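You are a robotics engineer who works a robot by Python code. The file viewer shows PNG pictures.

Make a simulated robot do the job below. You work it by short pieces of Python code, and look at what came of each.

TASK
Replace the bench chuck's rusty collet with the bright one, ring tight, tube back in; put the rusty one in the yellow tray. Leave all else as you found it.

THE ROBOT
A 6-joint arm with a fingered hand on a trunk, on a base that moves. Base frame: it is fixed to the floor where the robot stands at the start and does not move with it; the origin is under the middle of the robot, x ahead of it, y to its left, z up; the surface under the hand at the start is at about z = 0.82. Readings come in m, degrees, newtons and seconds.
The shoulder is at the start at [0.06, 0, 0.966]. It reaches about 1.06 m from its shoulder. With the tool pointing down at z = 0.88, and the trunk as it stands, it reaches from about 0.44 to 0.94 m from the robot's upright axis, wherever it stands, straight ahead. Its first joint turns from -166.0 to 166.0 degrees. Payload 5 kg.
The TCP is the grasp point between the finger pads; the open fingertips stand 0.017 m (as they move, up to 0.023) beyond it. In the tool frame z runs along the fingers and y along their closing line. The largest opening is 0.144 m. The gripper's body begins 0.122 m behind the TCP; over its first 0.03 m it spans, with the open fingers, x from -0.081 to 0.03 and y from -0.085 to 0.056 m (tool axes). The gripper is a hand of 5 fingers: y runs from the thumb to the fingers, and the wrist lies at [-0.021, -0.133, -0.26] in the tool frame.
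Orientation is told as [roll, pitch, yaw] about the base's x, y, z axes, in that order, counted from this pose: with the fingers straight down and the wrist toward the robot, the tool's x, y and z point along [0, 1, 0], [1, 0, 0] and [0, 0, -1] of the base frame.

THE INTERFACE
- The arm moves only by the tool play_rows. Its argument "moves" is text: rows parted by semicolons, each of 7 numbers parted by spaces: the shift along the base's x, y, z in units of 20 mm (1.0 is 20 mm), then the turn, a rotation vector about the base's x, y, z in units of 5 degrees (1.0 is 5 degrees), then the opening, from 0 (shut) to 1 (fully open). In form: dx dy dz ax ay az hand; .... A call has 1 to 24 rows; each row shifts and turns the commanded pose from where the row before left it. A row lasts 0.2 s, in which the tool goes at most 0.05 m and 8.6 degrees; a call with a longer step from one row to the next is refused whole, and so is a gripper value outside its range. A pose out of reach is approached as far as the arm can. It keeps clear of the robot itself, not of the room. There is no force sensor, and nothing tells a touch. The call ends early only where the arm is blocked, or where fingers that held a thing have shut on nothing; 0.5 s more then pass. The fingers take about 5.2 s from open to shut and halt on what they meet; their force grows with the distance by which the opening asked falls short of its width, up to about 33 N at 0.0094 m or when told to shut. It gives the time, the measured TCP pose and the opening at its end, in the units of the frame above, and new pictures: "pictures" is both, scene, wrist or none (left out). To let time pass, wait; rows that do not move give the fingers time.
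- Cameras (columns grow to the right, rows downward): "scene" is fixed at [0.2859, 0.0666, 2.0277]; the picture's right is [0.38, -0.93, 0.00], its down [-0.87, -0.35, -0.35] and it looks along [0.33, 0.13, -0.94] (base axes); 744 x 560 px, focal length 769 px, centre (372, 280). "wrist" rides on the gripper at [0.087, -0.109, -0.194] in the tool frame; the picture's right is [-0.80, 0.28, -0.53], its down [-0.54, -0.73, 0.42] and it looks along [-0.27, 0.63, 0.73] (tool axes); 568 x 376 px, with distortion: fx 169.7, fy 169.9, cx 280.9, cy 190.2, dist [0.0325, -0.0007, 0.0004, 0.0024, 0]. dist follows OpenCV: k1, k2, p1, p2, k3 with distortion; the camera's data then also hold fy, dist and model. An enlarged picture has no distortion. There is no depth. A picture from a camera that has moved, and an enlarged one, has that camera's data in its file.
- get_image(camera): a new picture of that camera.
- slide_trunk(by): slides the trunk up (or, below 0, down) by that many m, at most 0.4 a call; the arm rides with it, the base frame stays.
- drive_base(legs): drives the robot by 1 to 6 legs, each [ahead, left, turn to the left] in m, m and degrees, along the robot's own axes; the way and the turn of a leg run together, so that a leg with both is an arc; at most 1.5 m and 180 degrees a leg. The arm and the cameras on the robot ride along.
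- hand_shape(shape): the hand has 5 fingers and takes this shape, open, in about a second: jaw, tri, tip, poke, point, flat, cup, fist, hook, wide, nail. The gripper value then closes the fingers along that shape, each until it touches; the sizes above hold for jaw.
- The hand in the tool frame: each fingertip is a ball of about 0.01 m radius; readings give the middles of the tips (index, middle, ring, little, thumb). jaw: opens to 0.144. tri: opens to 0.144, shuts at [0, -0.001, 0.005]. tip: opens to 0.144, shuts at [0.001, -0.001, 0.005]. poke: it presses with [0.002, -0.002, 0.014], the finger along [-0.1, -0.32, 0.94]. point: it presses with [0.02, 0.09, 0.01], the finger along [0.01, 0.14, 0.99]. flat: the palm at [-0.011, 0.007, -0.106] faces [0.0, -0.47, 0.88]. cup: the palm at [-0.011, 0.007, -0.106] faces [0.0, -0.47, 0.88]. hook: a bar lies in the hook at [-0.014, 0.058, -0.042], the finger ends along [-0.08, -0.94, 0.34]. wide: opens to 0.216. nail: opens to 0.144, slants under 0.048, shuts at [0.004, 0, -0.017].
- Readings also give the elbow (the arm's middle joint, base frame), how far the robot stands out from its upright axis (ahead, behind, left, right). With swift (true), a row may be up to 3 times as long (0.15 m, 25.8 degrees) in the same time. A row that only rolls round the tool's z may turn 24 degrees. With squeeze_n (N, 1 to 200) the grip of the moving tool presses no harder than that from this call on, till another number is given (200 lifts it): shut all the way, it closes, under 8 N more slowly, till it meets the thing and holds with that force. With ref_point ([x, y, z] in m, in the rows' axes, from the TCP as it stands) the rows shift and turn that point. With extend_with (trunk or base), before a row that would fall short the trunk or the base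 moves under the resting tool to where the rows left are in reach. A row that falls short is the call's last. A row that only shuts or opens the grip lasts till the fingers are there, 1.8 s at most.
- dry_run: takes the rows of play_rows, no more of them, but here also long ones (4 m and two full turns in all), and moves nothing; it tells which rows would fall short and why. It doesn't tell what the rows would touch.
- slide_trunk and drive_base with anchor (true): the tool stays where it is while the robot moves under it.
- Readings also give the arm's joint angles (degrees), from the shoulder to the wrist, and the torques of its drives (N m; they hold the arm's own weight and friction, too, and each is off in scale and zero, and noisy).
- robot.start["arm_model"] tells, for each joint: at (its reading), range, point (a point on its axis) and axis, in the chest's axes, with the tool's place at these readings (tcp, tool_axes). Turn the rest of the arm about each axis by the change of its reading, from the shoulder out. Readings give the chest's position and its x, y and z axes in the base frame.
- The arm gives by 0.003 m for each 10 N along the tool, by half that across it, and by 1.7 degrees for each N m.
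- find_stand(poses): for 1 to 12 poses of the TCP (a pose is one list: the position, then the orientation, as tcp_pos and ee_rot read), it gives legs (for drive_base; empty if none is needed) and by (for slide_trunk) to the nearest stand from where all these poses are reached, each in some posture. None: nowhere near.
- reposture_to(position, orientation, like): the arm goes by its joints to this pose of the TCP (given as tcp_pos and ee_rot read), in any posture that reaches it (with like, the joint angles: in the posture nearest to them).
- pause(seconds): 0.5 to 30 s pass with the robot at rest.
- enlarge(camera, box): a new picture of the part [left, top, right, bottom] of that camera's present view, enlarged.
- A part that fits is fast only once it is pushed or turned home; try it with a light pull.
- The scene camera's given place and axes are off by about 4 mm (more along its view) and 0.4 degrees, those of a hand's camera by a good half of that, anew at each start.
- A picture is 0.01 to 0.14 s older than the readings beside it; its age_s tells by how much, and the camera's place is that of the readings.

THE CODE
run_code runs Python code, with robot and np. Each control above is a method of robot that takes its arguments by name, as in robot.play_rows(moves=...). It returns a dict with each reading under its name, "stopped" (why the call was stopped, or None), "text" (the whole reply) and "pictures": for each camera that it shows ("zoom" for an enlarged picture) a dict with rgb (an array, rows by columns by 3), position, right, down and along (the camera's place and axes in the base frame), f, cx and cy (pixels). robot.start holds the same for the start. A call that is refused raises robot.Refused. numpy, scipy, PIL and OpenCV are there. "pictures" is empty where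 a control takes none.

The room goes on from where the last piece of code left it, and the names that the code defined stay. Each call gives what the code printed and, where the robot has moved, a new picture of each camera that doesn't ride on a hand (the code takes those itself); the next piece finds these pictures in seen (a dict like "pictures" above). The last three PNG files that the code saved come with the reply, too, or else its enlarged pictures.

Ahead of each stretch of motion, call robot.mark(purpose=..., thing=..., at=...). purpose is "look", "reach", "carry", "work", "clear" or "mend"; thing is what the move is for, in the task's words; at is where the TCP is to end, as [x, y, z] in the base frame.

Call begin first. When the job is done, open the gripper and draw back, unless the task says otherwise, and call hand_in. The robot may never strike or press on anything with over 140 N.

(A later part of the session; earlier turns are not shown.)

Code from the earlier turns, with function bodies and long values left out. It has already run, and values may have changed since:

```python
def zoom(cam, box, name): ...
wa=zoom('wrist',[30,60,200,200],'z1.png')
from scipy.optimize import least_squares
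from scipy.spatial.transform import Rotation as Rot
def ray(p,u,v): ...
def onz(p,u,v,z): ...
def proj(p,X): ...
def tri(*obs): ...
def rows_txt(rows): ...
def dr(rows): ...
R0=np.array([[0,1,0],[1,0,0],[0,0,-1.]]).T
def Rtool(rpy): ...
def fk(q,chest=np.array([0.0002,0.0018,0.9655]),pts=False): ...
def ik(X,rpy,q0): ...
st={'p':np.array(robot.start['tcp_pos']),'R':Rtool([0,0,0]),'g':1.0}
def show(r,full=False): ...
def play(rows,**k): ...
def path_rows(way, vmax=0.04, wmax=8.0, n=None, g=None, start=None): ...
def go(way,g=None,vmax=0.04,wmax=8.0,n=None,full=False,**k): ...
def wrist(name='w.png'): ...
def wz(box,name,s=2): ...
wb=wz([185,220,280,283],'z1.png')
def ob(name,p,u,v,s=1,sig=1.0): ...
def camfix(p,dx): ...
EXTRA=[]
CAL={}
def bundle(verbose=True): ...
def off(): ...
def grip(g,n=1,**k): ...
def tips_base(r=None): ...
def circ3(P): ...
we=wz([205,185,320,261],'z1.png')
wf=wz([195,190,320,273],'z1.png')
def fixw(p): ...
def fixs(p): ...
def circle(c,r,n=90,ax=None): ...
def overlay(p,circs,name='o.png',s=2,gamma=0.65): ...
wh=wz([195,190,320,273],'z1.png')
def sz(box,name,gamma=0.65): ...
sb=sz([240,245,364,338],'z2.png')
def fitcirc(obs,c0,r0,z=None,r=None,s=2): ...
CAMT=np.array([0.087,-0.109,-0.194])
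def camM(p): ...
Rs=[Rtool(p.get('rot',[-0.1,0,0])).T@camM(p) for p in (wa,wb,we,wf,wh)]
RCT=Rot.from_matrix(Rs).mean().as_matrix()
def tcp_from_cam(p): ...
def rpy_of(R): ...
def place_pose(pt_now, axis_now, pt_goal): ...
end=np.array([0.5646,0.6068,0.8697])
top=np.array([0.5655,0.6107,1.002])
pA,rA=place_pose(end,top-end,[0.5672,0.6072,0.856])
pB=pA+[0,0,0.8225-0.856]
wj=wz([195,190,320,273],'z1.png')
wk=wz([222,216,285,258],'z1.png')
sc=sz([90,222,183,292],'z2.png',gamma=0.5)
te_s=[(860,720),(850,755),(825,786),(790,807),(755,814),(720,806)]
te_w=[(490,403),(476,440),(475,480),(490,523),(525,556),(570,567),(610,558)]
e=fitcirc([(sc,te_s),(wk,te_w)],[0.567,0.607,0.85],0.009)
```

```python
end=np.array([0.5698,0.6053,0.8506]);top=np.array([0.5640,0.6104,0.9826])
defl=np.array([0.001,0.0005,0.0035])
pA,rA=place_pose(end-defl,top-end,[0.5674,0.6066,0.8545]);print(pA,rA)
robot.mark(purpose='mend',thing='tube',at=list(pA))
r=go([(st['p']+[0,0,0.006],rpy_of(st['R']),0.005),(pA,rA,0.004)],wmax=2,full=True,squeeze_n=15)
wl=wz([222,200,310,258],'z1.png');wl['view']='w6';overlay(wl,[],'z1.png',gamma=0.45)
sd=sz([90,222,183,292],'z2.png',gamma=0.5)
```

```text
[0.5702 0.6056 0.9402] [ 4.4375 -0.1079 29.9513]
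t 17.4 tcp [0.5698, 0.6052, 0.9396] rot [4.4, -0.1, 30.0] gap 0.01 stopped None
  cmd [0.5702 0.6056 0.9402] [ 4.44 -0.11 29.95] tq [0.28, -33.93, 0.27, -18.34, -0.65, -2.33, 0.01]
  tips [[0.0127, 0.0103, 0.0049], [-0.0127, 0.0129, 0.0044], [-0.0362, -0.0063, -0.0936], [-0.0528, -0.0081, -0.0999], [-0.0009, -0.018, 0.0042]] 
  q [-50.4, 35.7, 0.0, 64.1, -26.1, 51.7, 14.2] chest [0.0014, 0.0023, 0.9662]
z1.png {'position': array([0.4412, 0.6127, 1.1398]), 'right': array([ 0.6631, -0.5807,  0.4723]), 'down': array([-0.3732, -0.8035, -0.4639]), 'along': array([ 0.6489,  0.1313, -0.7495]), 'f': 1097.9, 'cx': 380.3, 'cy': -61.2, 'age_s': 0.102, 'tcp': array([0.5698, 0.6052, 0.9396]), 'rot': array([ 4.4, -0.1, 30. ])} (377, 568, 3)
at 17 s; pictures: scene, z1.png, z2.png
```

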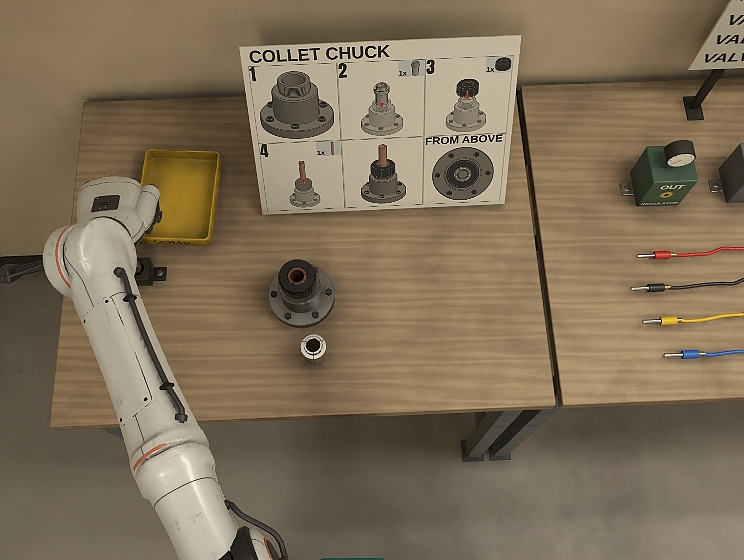

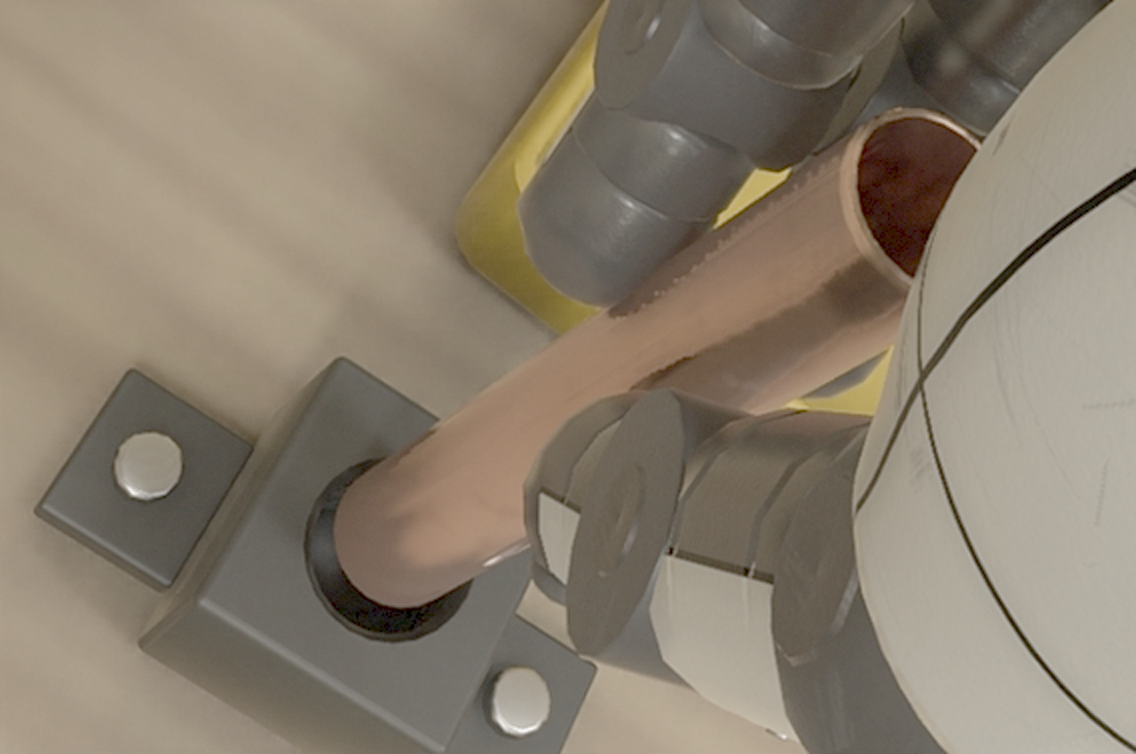

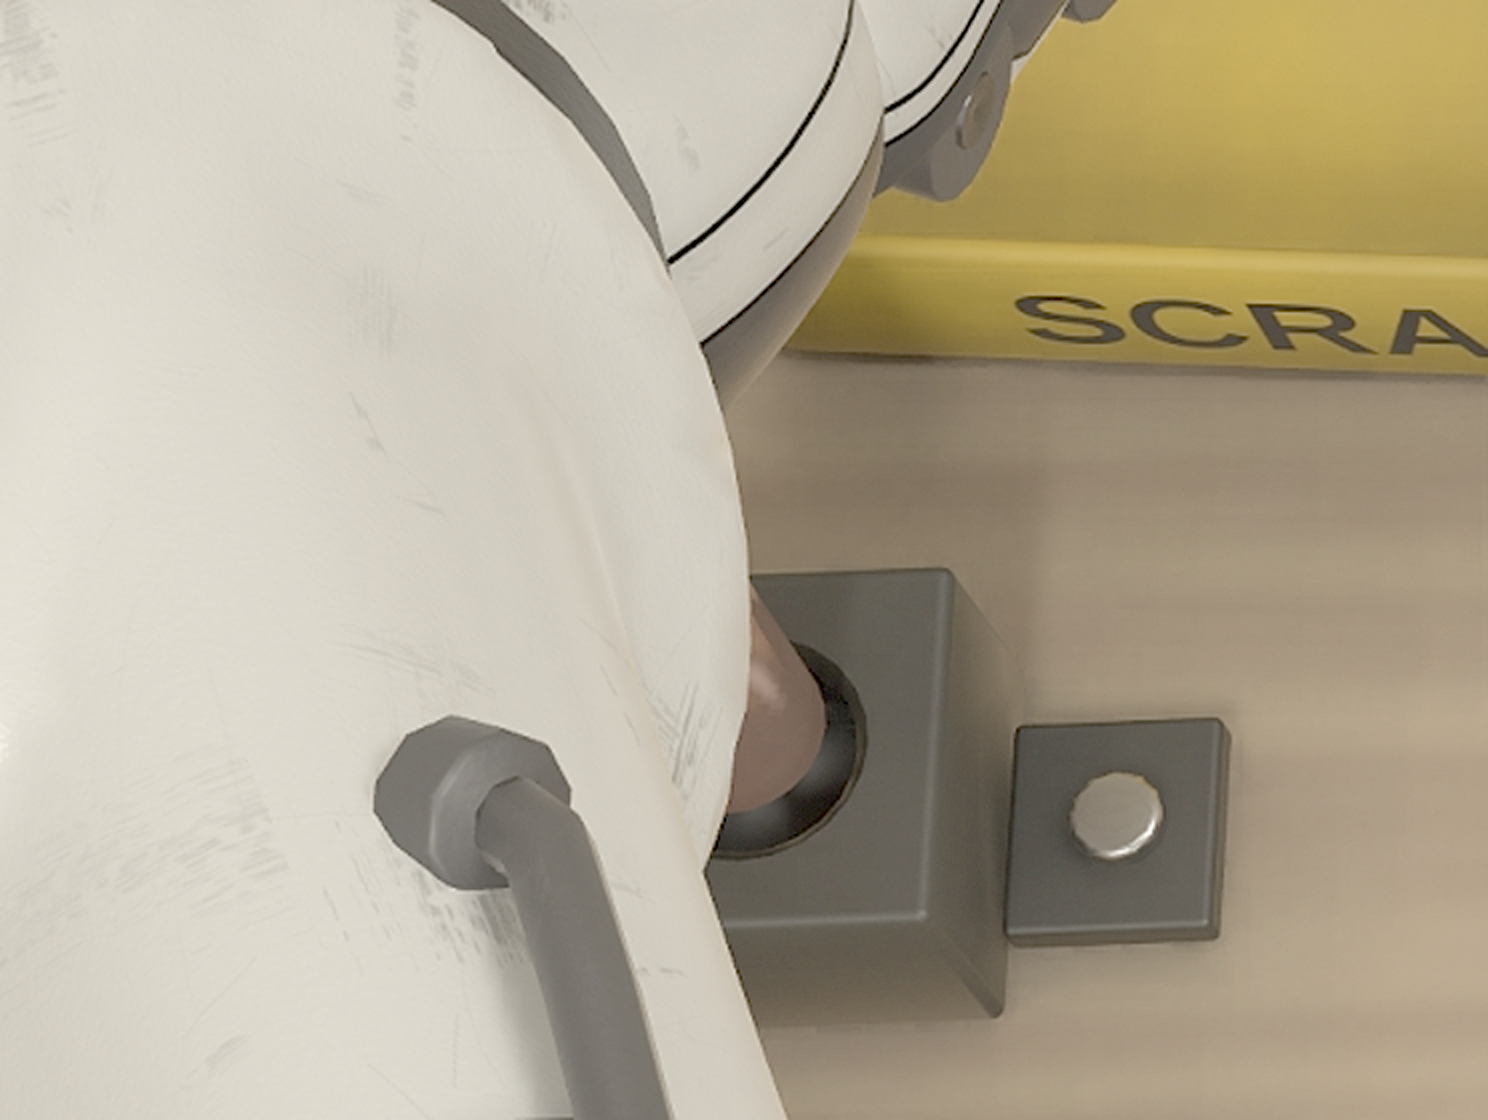

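```python
for n,a in dict(b1=(342,358),b4=(199,603),scr=(521,701),scl=(149,465)).items(): ob(n,wl,*a,s=2,sig=1.0)
X=bundle(False);print(CAL['w'],CAL['V']['w6'])
te_s=[(826,718),(817,752),(797,782),(768,803),(732,812)];te_w=[(350,487),(336,512),(334,545),(346,578),(372,602),(405,609),(435,600)]
e=fitcirc([(sd,te_s),(wl,te_w)],[0.567,0.607,0.85],0.009);print('tube end',e)
print('bore',fitcirc([(sd,[(866,738),(850,793),(815,833),(740,859),(845,672),(805,644)]),(wl,[(305,545),(318,498),(345,470),(380,458),(317,595),(350,630),(395,641),(440,627),(468,592)])],[0.567,0.607,0.85],0.012))
print('tube top now',fitcirc([(wl,[(839,185),(855,133),(905,107),(950,118),(982,140),(855,243),(885,280),(908,290)])],[0.567,0.607,0.975],0.009,z=e[0][2]+0.132))
print(circ3(tips_base()),tcp_from_cam(wl))
```

```text
[-0.      0.0009 -0.0004 -0.0022  0.0006  0.0001] [ 0.     -0.0001  0.      0.0002  0.0001 -0.0001]
tube end (array([0.5675, 0.6072, 0.8537, 0.0096]), 8e-05)
bore (array([0.5672, 0.6065, 0.8494, 0.0123]), 7e-05)
tube top now (array([0.5676, 0.6052, 0.9857, 0.0094]), 0.00017)
(array([0.5699, 0.6042]), np.float64(0.017572323503348464)) (array([0.5719, 0.6048, 0.94  ]), array([ 4.3191, -0.0839, 29.964 ]))
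at 17 s; pictures: none, as the robot has not moved
```

```python
p=st['p'].copy();rr=rpy_of(st['R'])
robot.mark(purpose='carry',thing='tube',at=list(p+[-0.0005,-0.0005,-0.028]))
r=go([(p+[-0.0007,-0.0007,-0.002],rr,0.002),(p+[-0.0007,-0.0007,-0.009],rr,0.003),(p+[-0.0005,-0.0003,-0.028],rr,0.005)],full=True)
wm=wz([222,200,310,258],'z1.png');wm['view']='w7';overlay(wm,[],'z1.png',gamma=0.45)
```

```text
t 19.5 tcp [0.5689, 0.6048, 0.9133] rot [4.4, -0.1, 30.0] gap 0.009 stopped None
  cmd [0.5697 0.6053 0.9122] [ 4.44 -0.11 29.95] tq [0.24, -31.78, 0.58, -17.45, -0.77, -2.09, 0.01]
  tips [[0.0131, 0.0101, 0.0064], [-0.0127, 0.0129, 0.0044], [-0.0362, -0.0063, -0.0936], [-0.0528, -0.0081, -0.0999], [-0.0003, -0.0184, 0.0039]] 
  q [-50.4, 36.1, 0.0, 67.2, -25.8, 47.5, 16.7] chest [0.0012, 0.0021, 0.9663]
z1.png {'position': array([0.4413, 0.6109, 1.1128]), 'right': array([ 0.6639, -0.5802,  0.4719]), 'down': array([-0.3713, -0.8034, -0.4654]), 'along': array([ 0.6491,  0.1338, -0.7488]), 'f': 1097.9, 'cx': 380.3, 'cy': -61.2, 'age_s': 0.127, 'tcp': array([0.5689, 0.6048, 0.9133]), 'rot': array([ 4.4, -0.1, 30. ])} (377, 568, 3)
at 20 s; pictures: scene, z1.png
```

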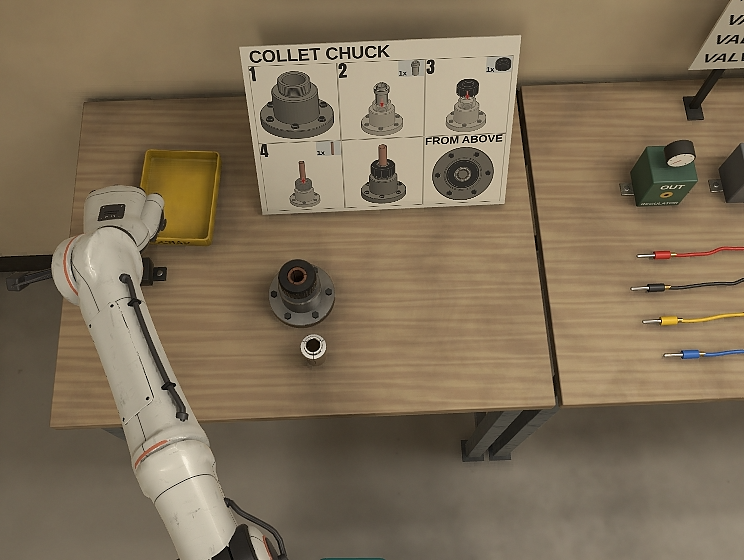

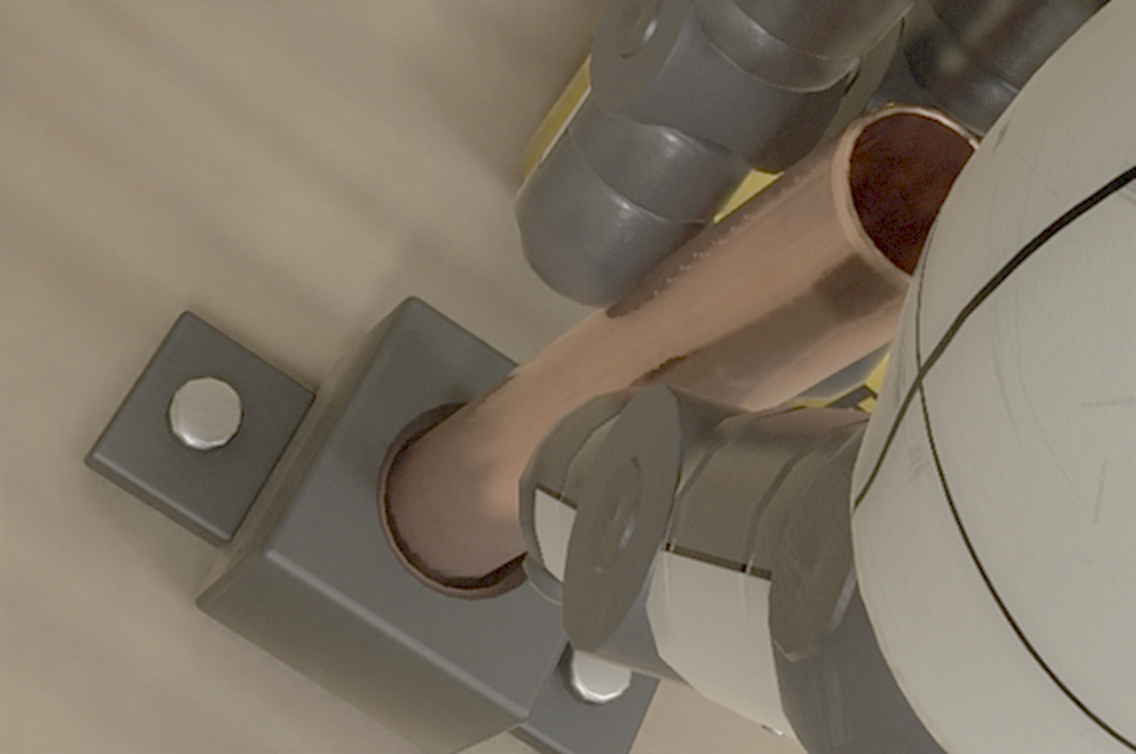

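```python
print('ring bottom',fitcirc([(sb,[(520,575),(570,622),(640,651),(700,656),(770,645),(850,602),(900,540)]),(wb,[(469,290),(478,370),(520,445),(570,478),(620,493),(490,210)]),(wa,[(400,360),(450,385),(510,395),(570,382),(598,358)])],[0.634,0.34,0.9],0.03))
print('shoulder',fitcirc([(sb,[(480,597),(550,672),(640,713),(710,718),(800,702),(900,635),(955,545)]),(wb,[(416,320),(425,395),(470,480),(540,524),(610,535),(440,230)]),(wa,[(400,395),(450,417),(510,425),(570,416),(610,392)])],[0.634,0.34,0.89],0.033))
P_tube_rel=(st['p'].copy(),rpy_of(st['R']))
p=st['p'].copy()
robot.mark(purpose='clear',thing='tube',at=list(p+[0,0,0.085]))
rows=[[0,0,0,0,0,0,0.3]]+path_rows([(p+[0,0,0.085],[0,0,30],0.022)],g=0.58)
r=play(rows);show(r,True)
wn=wz([200,190,320,270],'z2.png');wn['view']='w8'
AX=np.array([0.6350,0.3385])
rows=path_rows([([0.59,0.53,0.995],[0,0,15]),([*AX,0.965],[0,0,-60])],vmax=0.03,g=0.58);d=dr(rows)
if 'every row' in d['text']:
    robot.mark(purpose='reach',thing='ring',at=[*AX,0.914])
    r=play(rows);show(r,True)
    wo=wz([195,185,335,278],'z1.png');wo['view']='w9'
```

```text
ring bottom (array([0.6337, 0.3399, 0.8885, 0.029 ]), 0.00027)
shoulder (array([0.6327, 0.3395, 0.8789, 0.0335]), 0.00028)
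t 22.3 tcp [0.5697, 0.6049, 0.996] rot [0.0, 0.4, 29.9] gap 0.0816 stopped None
  cmd [0.5697 0.6053 0.9972] [ 0.  0. 30.] tq [0.93, -33.77, 0.81, -18.39, -0.98, -2.22, -0.05]
  tips [[0.0125, 0.0513, 0.0059], [-0.0129, 0.0518, 0.0049], [-0.0349, -0.01, -0.0784], [-0.0524, -0.0109, -0.0878], [0.0001, -0.0534, 0.0041]] 
  q [-52.1, 37.6, 0.0, 52.8, -33.7, 65.5, 9.3] chest [0.0013, 0.0024, 0.9662]
z2.png {'position': array([0.4334, 0.6267, 1.1904]), 'right': array([ 0.645 , -0.5486,  0.532 ]), 'down': array([-0.3621, -0.8325, -0.4194]), 'along': array([ 0.6729,  0.0779, -0.7355]), 'f': 805.4, 'cx': 382.7, 'cy': 1.0, 'age_s': 0.115, 'tcp': array([0.5697, 0.6049, 0.996 ]), 'rot': array([ 0. ,  0.4, 29.9])} (377, 568, 3)
every row is in reach
fingertips at the last pose, as now bent (base frame): [[0.671, 0.3, 0.958], [0.651, 0.287, 0.959], [0.6, 0.329, 1.043], [0.585, 0.321, 1.052], [0.609, 0.384, 0.96]]
t 25.6 tcp [0.6349, 0.338, 0.9642] rot [0.2, 0.3, -59.9] gap 0.0816 stopped None
  cmd [0.635  0.3385 0.965 ] [  0.   0. -60.] tq [0.46, -31.1, 0.68, -15.47, -2.57, -1.2, -0.04]
  tips [[0.0125, 0.0513, 0.0059], [-0.0129, 0.0518, 0.0049], [-0.0349, -0.01, -0.0784], [-0.0524, -0.0109, -0.0878], [0.0001, -0.0534, 0.0041]] 
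  q [-42.0, 37.2, 0.0, 57.9, -73.2, 113.4, 65.5] chest [0.0014, 0.0019, 0.9649]
z1.png {'position': array([0.6559, 0.4752, 1.1589]), 'right': array([-0.5472, -0.6482,  0.5296]), 'down': array([-0.8329,  0.359 , -0.4213]), 'along': array([ 0.0829, -0.6716, -0.7363]), 'f': 692.1, 'cx': 348.4, 'cy': 21.5, 'age_s': 0.118, 'tcp': array([0.6349, 0.338 , 0.9642]), 'rot': array([  0.2,   0.3, -59.9])} (377, 568, 3)
at 26 s; pictures: scene, z2.png, z1.png
```

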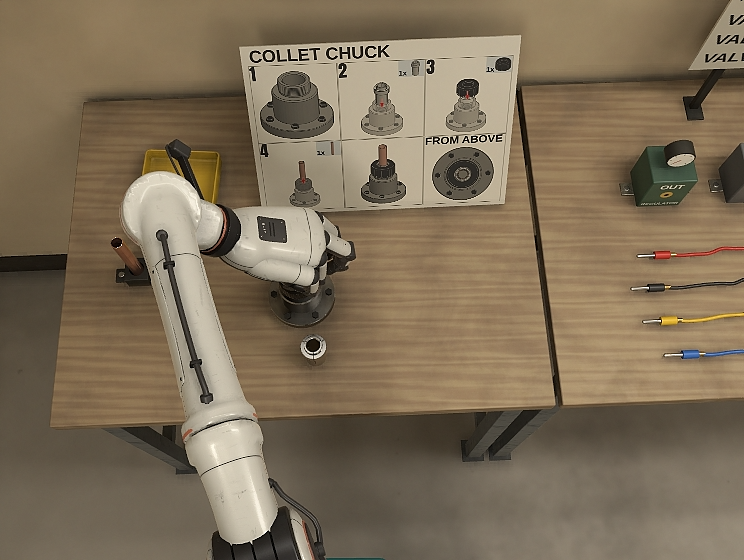

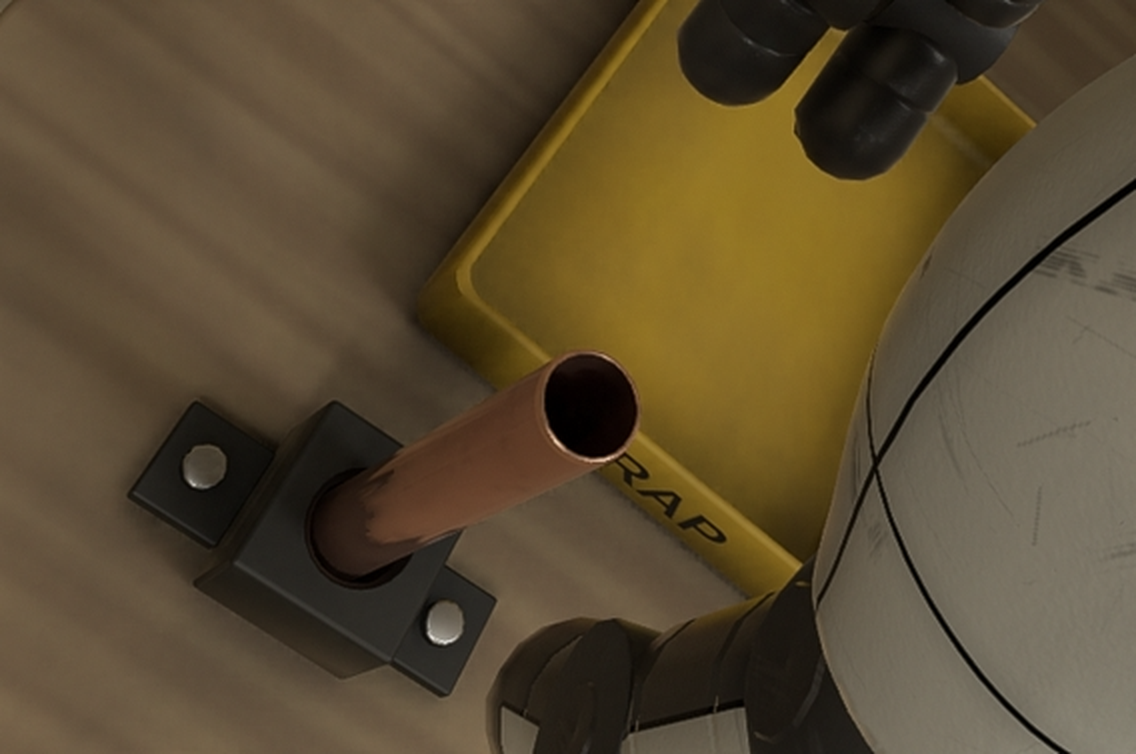

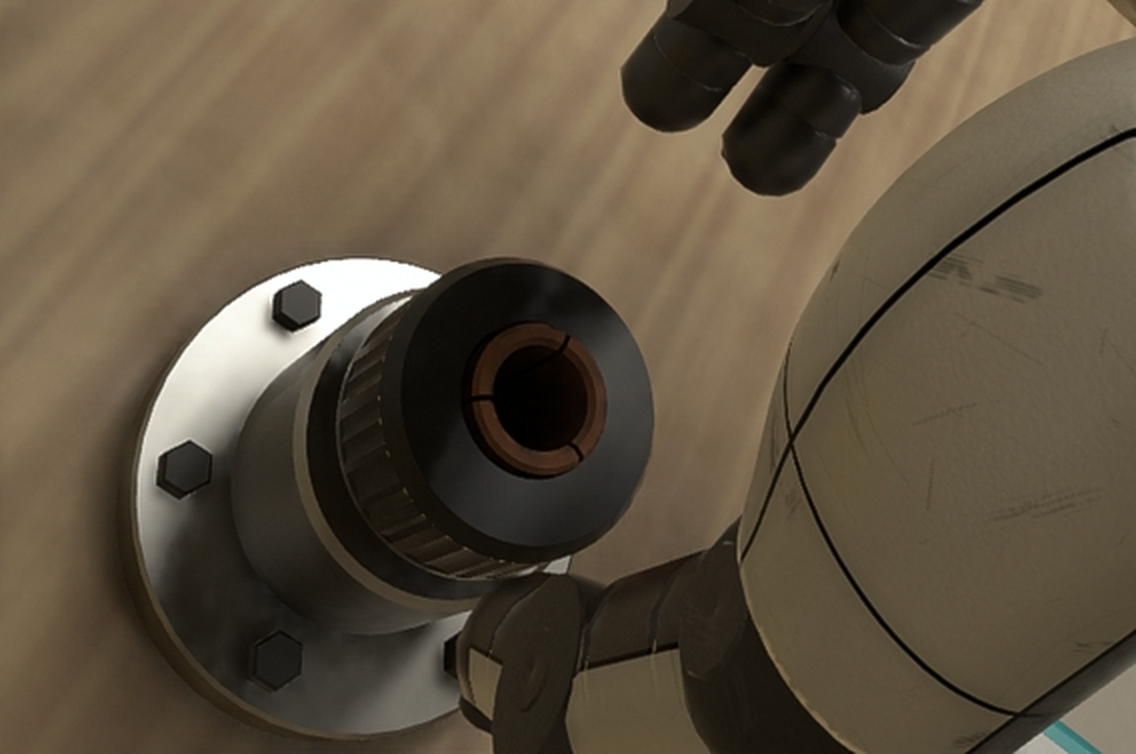

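```python
for n,a in dict(L=(279,658),UL=(187,466),UR=(299,303),rs3=(471,398),rs1=(581,459),rs2=(568,335)).items(): ob(n,wo,*a,s=2,sig=0.7)
ob('UR',sb,894,303,s=2,sig=10);ob('UL',wb,566,104,s=2,sig=10)
for n,a in dict(b1=(335,402),b4=(234,558),scr=(445,622),scl=(205,466)).items(): ob(n,wn,*a,s=2)
EXTRA.append(lambda X: np.r_[X['UL']+X['LR']-X['L']-X['R'],X['UR']+X['LL']-X['L']-X['R'],X['L']+X['LR']-X['LL']-(X['L']+X['R'])/2]/0.0002)
X=bundle();print('axis',(X['L']+X['R'])/2,(X['rs1']+X['rs2']+X['rs3'])/3)
print(tcp_from_cam(wo),tcp_from_cam(wn))
```

```text
chi2 75.30973935600306 dof 118
scene [-0.002   0.0005 -0.003  -0.0006 -0.0014  0.0007] 
wrist [ 0.0006  0.0008  0.0012 -0.002   0.003  -0.0007] [0.0013 0.001  0.0017 0.0017 0.0019 0.0012]
L [0.6178 0.3803 0.8378] [0.0005 0.0005 0.0024]
LL [0.5916 0.3434 0.8379] [0.0005 0.0005 0.0024]
LR [0.6103 0.3024 0.8379] [0.0005 0.0005 0.0024]
R [0.6553 0.2982 0.8378] [0.0005 0.0005 0.0024]
UL [0.6628 0.3761 0.8378] [0.0005 0.0005 0.0025]
UR [0.6815 0.3351 0.8377] [0.0005 0.0005 0.0025]
b1 [0.5789 0.6314 0.8478] [0.0007 0.0005 0.0024]
b2 [0.5953 0.5962 0.8476] [0.0007 0.0007 0.0024]
b3 [0.5599 0.5803 0.8475] [0.0007 0.0005 0.0024]
b4 [0.5439 0.6151 0.8475] [0.0006 0.0005 0.0024]
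bbl [0.7459 0.462  0.8264] [0.002  0.0014 0.0047]
bore [0.5694 0.6063 0.8476] [0.0007 0.0007 0.0024]
cs1 [0.5322 0.2676 0.8807] [0.0006 0.0005 0.0024]
cs2 [0.5659 0.2647 0.8805] [0.0006 0.0005 0.0024]
cs3 [0.5519 0.2958 0.8786] [0.0006 0.0005 0.0026]
ctop [0.5501 0.2762 0.8875] [0.0006 0.0005 0.0024]
rs1 [0.6212 0.3389 0.9172] [0.0005 0.0004 0.0023]
rs2 [0.6432 0.3263 0.9179] [0.0005 0.0005 0.0023]
rs3 [0.6435 0.351  0.9173] [0.0005 0.0004 0.0023]
scl [0.5559 0.6351 0.8266] [0.0007 0.0006 0.0025]
scr [0.5827 0.5766 0.8262] [0.0007 0.0005 0.0024]
tube [0.6361 0.3388 0.9741] [0.0005 0.0004 0.0023]
big rs1 w9 [0.1387 2.5678]
big rs2 w9 [-0.4046 -2.5823]
axis [0.6366 0.3393 0.8378] [0.636  0.3387 0.9174]
(array([0.6351, 0.3384, 0.9641]), array([  0.1749,   0.2781, -59.9984])) (array([0.5704, 0.6047, 0.9959]), array([-0.0036,  0.2896, 29.7472]))
at 26 s; pictures: none, as the robot has not moved
```

```python
AX=np.array([0.6355,0.3387])
robot.mark(purpose='reach',thing='ring',at=[*AX,0.908])
rows=path_rows([([*AX,0.908],[0,0,-60])],vmax=0.016,g=0.52)
r=play(rows+[[0,0,0,0,0,0,0]],squeeze_n=200);show(r,True);print(circ3(tips_base()))
BOX=[215,175,335,255]
k0=wz(BOX,'z1.png');k0['view']='k0';overlay(k0,[],'z1.png',gamma=0.5)
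robot.mark(purpose='work',thing='ring',at=[*AX,0.908])
r=go([([*AX,0.9083],[0,0,-25])],wmax=5,full=True);print(circ3(tips_base()))
k1=wz(BOX,'z2.png');k1['view']='k1';overlay(k1,[],'z2.png',gamma=0.5)
```

```text
t 28.5 tcp [0.6352, 0.3386, 0.9065] rot [-0.1, 0.3, -59.7] gap 0.0471 stopped None
  cmd [0.6355 0.3387 0.908 ] [  0.   0. -60.] tq [1.83, -33.06, 0.96, -15.12, -2.77, -1.02, 0.07]
  tips [[0.0134, 0.0325, 0.0057], [-0.0132, 0.0338, 0.0059], [-0.0351, -0.0097, -0.0852], [-0.0512, -0.0101, -0.0936], [-0.0002, -0.0368, 0.0039]] 
  q [-42.0, 38.0, 0.0, 64.7, -68.9, 104.7, 74.1] chest [0.0014, 0.0021, 0.9649]
(array([0.6336, 0.3383]), np.float64(0.036268640968463314))
z1.png {'position': array([0.6571, 0.4759, 1.1001]), 'right': array([-0.5441, -0.6481,  0.5327]), 'down': array([-0.8347,  0.3545, -0.4214]), 'along': array([ 0.0842, -0.674 , -0.7339]), 'f': 803.1, 'cx': 312.1, 'cy': 71.9, 'age_s': 0.122, 'tcp': array([0.6352, 0.3386, 0.9065]), 'rot': array([ -0.1,   0.3, -59.7])} (377, 568, 3)
t 30.7 tcp [0.6351, 0.3384, 0.9067] rot [-0.1, 0.4, -25.0] gap 0.046 stopped None
  cmd [0.6355 0.3387 0.9083] [  0.   0. -25.] tq [0.99, -28.71, 0.5, -17.28, -2.51, -1.39, 0.0]
  tips [[0.0134, 0.0325, 0.0057], [-0.0115, 0.0327, 0.0053], [-0.0356, -0.0073, -0.0924], [-0.0517, -0.0079, -0.1011], [-0.0002, -0.0368, 0.0039]] 
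  q [-39.9, 24.6, 0.0, 85.3, -58.2, 69.8, 62.9] chest [0.0013, 0.0018, 0.9649]
(array([0.6345, 0.3394]), np.float64(0.0358162038810639))
z2.png {'position': array([0.5768, 0.4622, 1.1009]), 'right': array([-0.0763, -0.8422,  0.5337]), 'down': array([-0.8896, -0.1842, -0.4178]), 'along': array([ 0.4502, -0.5068, -0.7352]), 'f': 803.1, 'cx': 312.1, 'cy': 71.9, 'age_s': 0.096, 'tcp': array([0.6351, 0.3384, 0.9067]), 'rot': array([ -0.1,   0.4, -25. ])} (377, 568, 3)
at 31 s; pictures: scene, z1.png, z2.png
```

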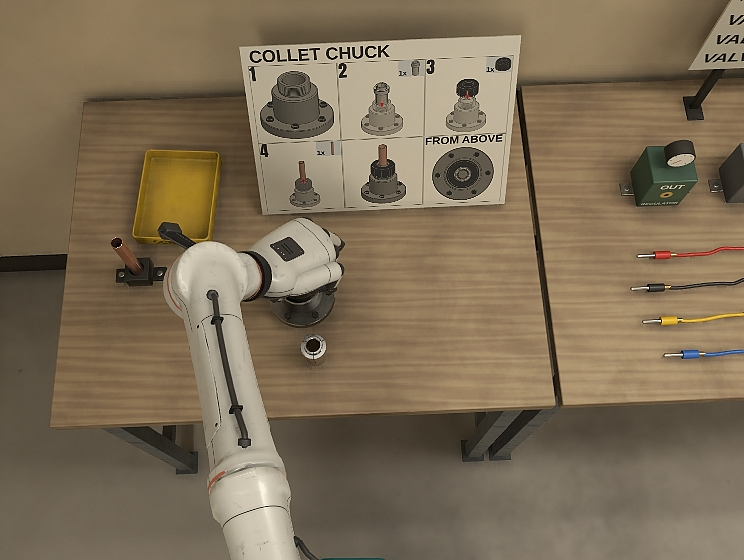

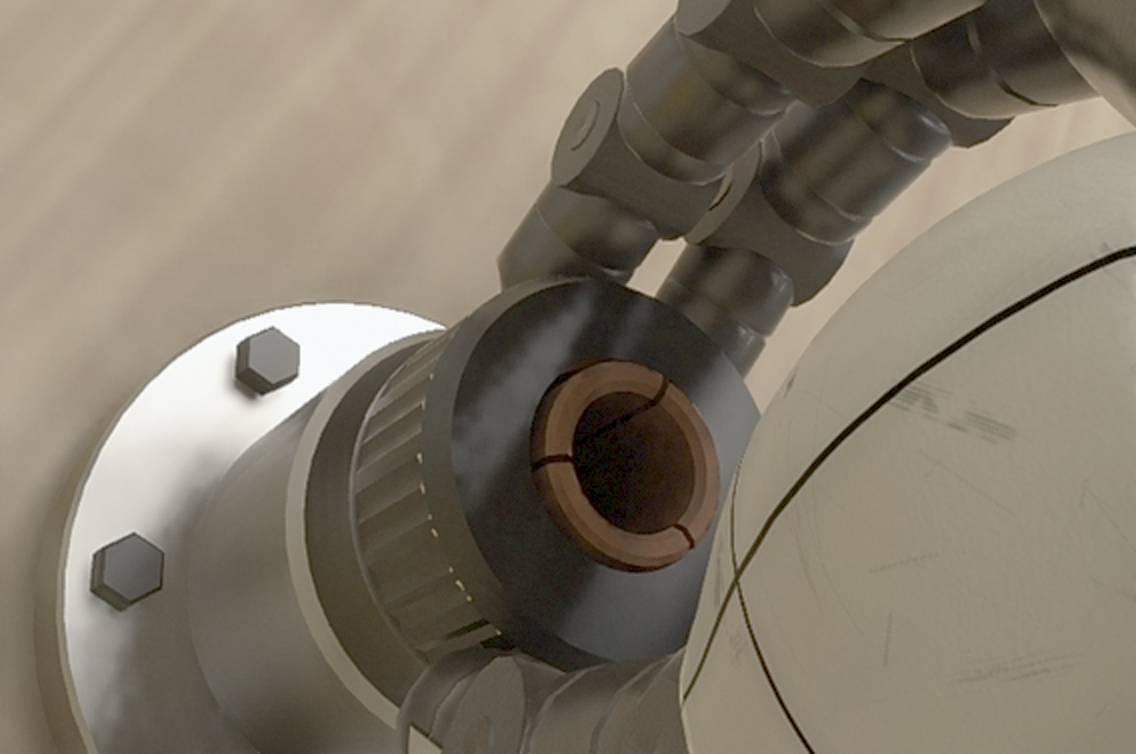

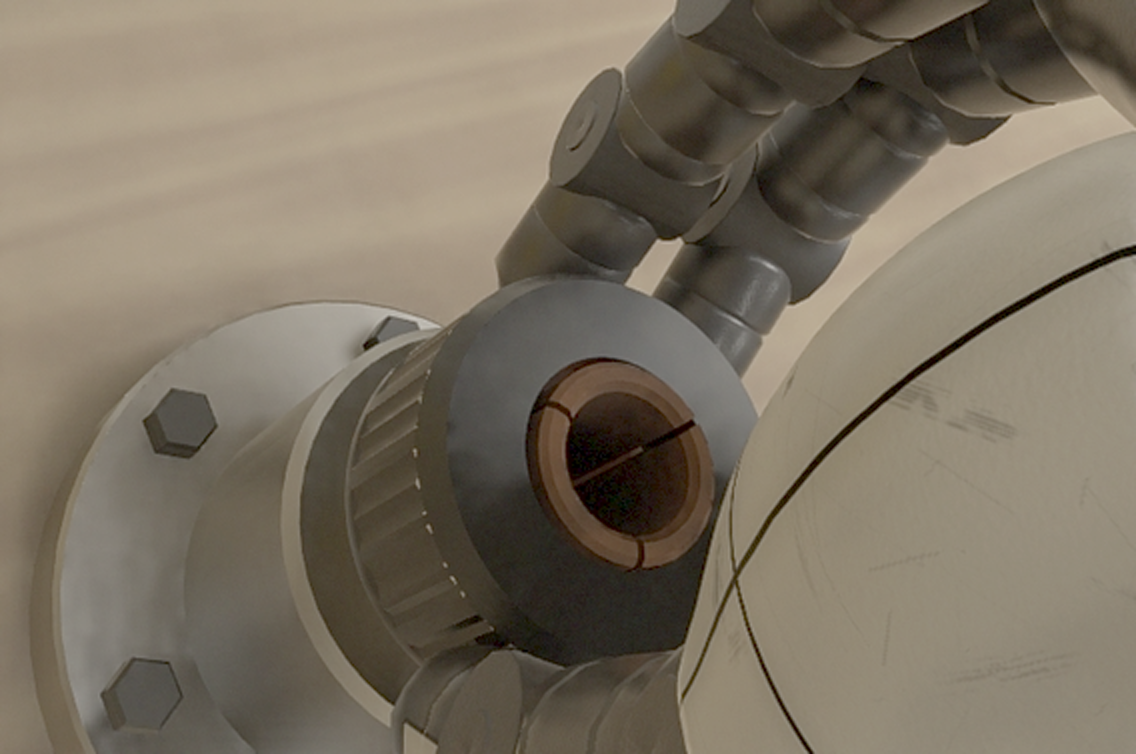

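```python
r=go([([*AX,0.910],[0,0,120])],wmax=8,full=True);print(circ3(tips_base()))
k2=wz(BOX,'z2.png');k2['view']='k2';overlay(k2,[],'z2.png',gamma=0.5)
```

```text
t 35.1 tcp [0.6345, 0.3378, 0.9075] rot [0.0, 0.0, 119.7] gap 0.046 stopped None
  cmd [0.6355 0.3387 0.91  ] [  0.   0. 120.] tq [2.12, -35.77, 0.62, -16.28, 1.79, 0.72, -0.11]
  tips [[0.0125, 0.0341, 0.0053], [-0.0116, 0.0344, 0.005], [-0.0351, -0.0057, -0.0928], [-0.0517, -0.0079, -0.1011], [0.0002, -0.0354, 0.0043]] 
  q [-19.4, 47.0, 0.0, 49.8, 0.6, 110.4, -138.1] chest [0.0017, 0.0018, 0.9649]
(array([0.6342, 0.3382]), np.float64(0.0358690001184781))
z2.png {'position': array([0.6146, 0.202 , 1.1007]), 'right': array([0.5516, 0.6401, 0.5349]), 'down': array([ 0.8307, -0.3631, -0.4221]), 'along': array([-0.0759,  0.6771, -0.7319]), 'f': 803.1, 'cx': 312.1, 'cy': 71.9, 'age_s': 0.111, 'tcp': array([0.6345, 0.3378, 0.9075]), 'rot': array([  0. ,   0. , 119.7])} (377, 568, 3)
at 35 s; pictures: scene, z2.png
```

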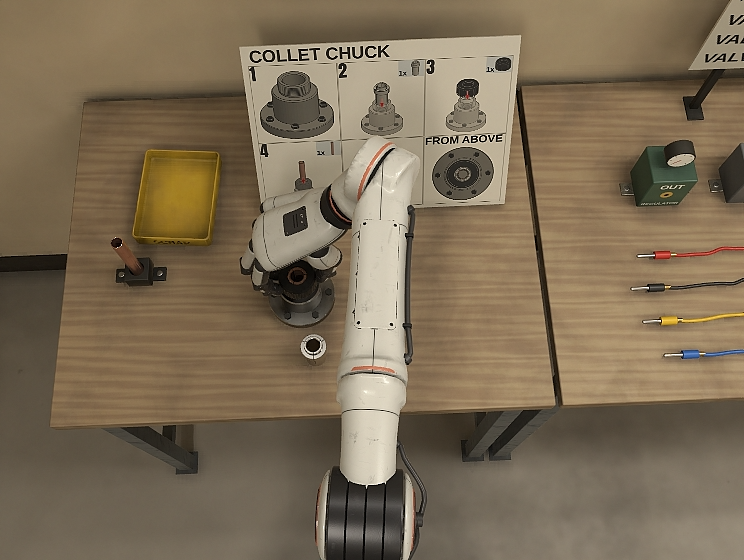

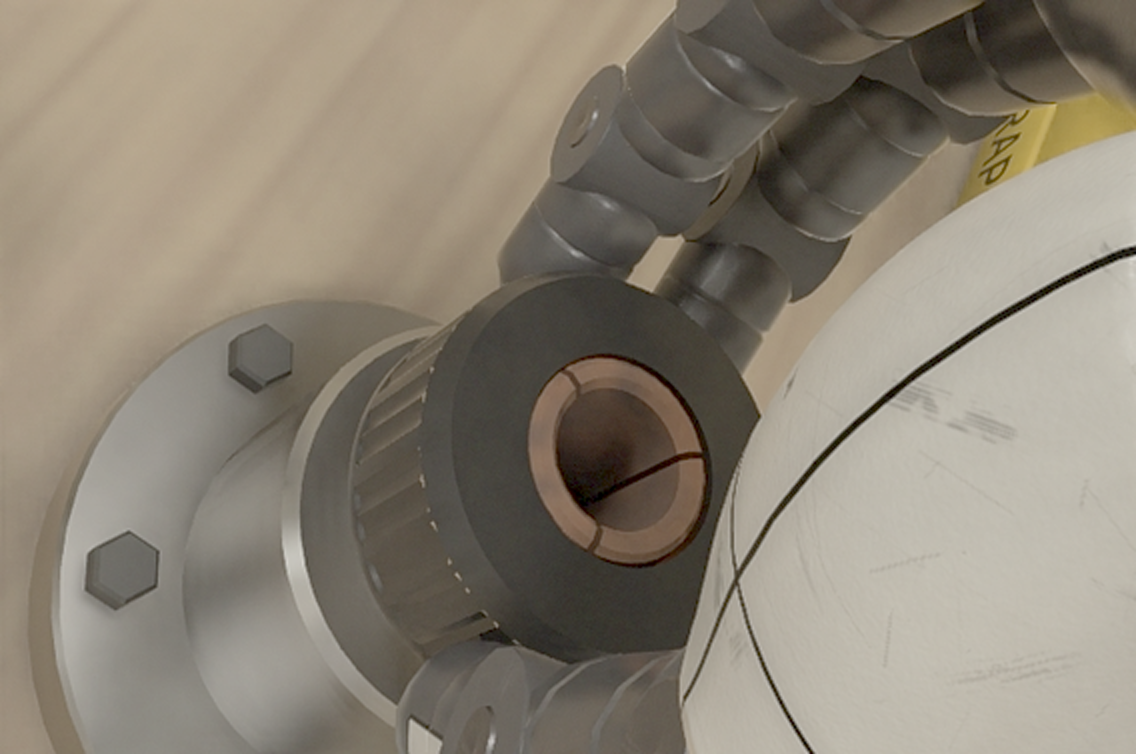

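```python
se=sz([240,245,364,338],'z2.png')
for n,a in dict(UL=(133,567),UR=(273,356)).items(): ob(n,k0,*a,s=2,sig=0.7)
for n,a in dict(L=(149,692),UL=(186,418)).items(): ob(n,k1,*a,s=2,sig=0.7)
for n,a in dict(LR=(128,566),LL=(266,353)).items(): ob(n,k2,*a,s=2,sig=0.7)
X=bundle(False);print(CAL['w'],'axis',(X['L']+X['R'])/2)
def ringz(p,pts,r=None,c=None):
    c=(X['L']+X['R'])[:2]/2 if c is None else c
    q=fixs(p) if p.get('view')=='s' else fixw(p);pts=(np.array(pts,float)+.5)/2-.5
    f=lambda x:[np.linalg.norm(onz(q,u,v,x[0])[:2]-c)-(x[1] if r is None else r) for u,v in pts]
    so=least_squares(f,[0.92,0.015],x_scale=1e-3);return so.x,np.std(so.fun).round(5)
print(ringz(k0,[(530,445),(550,385),(610,359),(680,388),(720,480),(700,545),(640,573),(565,535)]))
print(ringz(k2,[(527,440),(548,378),(603,353),(670,383),(711,475),(692,542),(637,568),(562,530)]))
```

```text
[ 0.0008  0.0013  0.0005 -0.0015  0.0035 -0.0006] axis [0.6362 0.3389 0.8388]
(array([0.9165, 0.0155]), np.float64(0.00021))
(array([0.9167, 0.0153]), np.float64(0.00014))
at 35 s; pictures: z2.png
```

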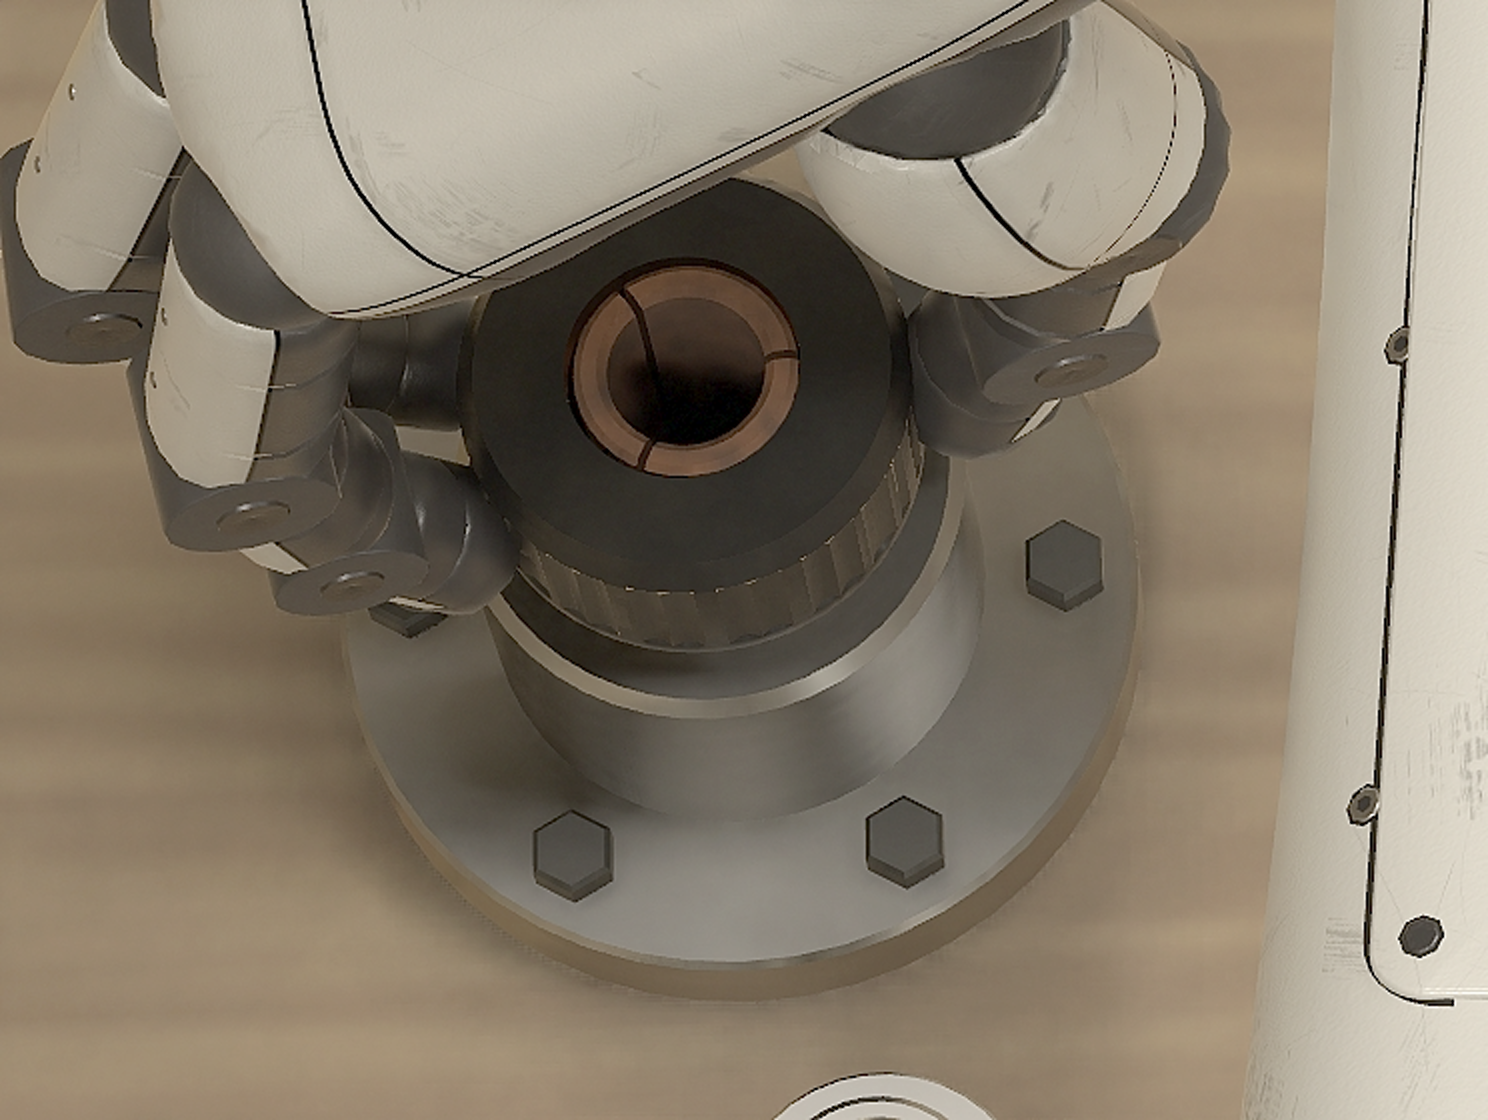

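```python
def yaw_now(): return rpy_of(st['R'])[2]
def back_and_grip(yaw,z,gopen=0.46,**k):
    rows=[[0,0,0,0,0,0,gopen]]+path_rows([([*AX,z],[0,0,yaw])],wmax=8.5,g=gopen,n=22)
    return rows
def roll_rows(dyaw,g,step=14):
    n=int(np.ceil(abs(dyaw)/step+1.1));w=np.ones(n);w[0]=w[-1]=.45;w=w/w.sum()
    return [[0,0,0,0,0,dyaw*a/5,g] for a in w]
robot.mark(purpose='work',thing='ring',at=[*AX,0.914])
r=play([[0,0,0,0,0,0,0.46]]+roll_rows(-180,0.46));show(r)
r=grip(0);print(circ3(tips_base()))
r=go([([*AX,0.914],[0,0,120])],wmax=8.3,full=True);print(circ3(tips_base()))
k3=wz(BOX,'z1.png');k3['view']='k3';overlay(k3,[],'z1.png',gamma=0.5)
sf=sz([240,245,364,338],'z2.png')
```

```text
t 39.8 tcp [0.6361, 0.3385, 0.9098] rot [0.1, 0.0, -60.0] gap 0.0661 stopped None
  cmd [0.6355 0.3387 0.91  ] [  0.   0. -60.] tq [0.49, -31.73, 0.5, -15.42, -2.38, -0.83, -0.03]
t 41.3 tcp [0.6363, 0.3387, 0.9093] rot [0.2, 0.1, -59.9] gap 0.047 stopped None
  cmd [0.6355 0.3387 0.91  ] [  0.   0. -60.] tq [1.09, -32.89, 0.75, -15.67, -2.45, -0.9, -0.02]
  tips [[0.0132, 0.0333, 0.0041], [-0.0137, 0.0337, 0.005], [-0.0354, -0.0101, -0.0874], [-0.0514, -0.0103, -0.0946], [0.0004, -0.0377, 0.0042]] 
  q [-42.0, 38.2, 0.0, 64.1, -69.3, 105.3, 73.8] chest [0.0015, 0.0021, 0.9649]
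(array([0.6352, 0.3391]), np.float64(0.036880570942446504))
t 46.3 tcp [0.636, 0.3364, 0.9107] rot [0.0, -0.1, 119.9] gap 0.0453 stopped None
  cmd [0.6355 0.3387 0.914 ] [  0.   0. 120.] tq [2.23, -39.27, 0.92, -19.48, 2.35, 0.54, -0.24]
  tips [[0.0134, 0.0331, 0.005], [-0.0123, 0.0342, 0.0053], [-0.036, -0.0065, -0.0931], [-0.053, -0.0066, -0.0991], [0.0014, -0.0375, 0.0042]] 
  q [-19.3, 46.8, 0.0, 49.7, 0.5, 110.8, -138.5] chest [0.0018, 0.0019, 0.9649]
(array([0.6372, 0.3362]), np.float64(0.03678908370763668))
z1.png {'position': array([0.615 , 0.1997, 1.1034]), 'right': array([0.5466, 0.6419, 0.5378]), 'down': array([ 0.8336, -0.3563, -0.4221]), 'along': array([-0.0794,  0.679 , -0.7299]), 'f': 803.1, 'cx': 312.1, 'cy': 71.9, 'age_s': 0.127, 'tcp': array([0.636 , 0.3364, 0.9107]), 'rot': array([  0. ,  -0.1, 119.9])} (377, 568, 3)
at 46 s; pictures: scene, z1.png, z2.png
```

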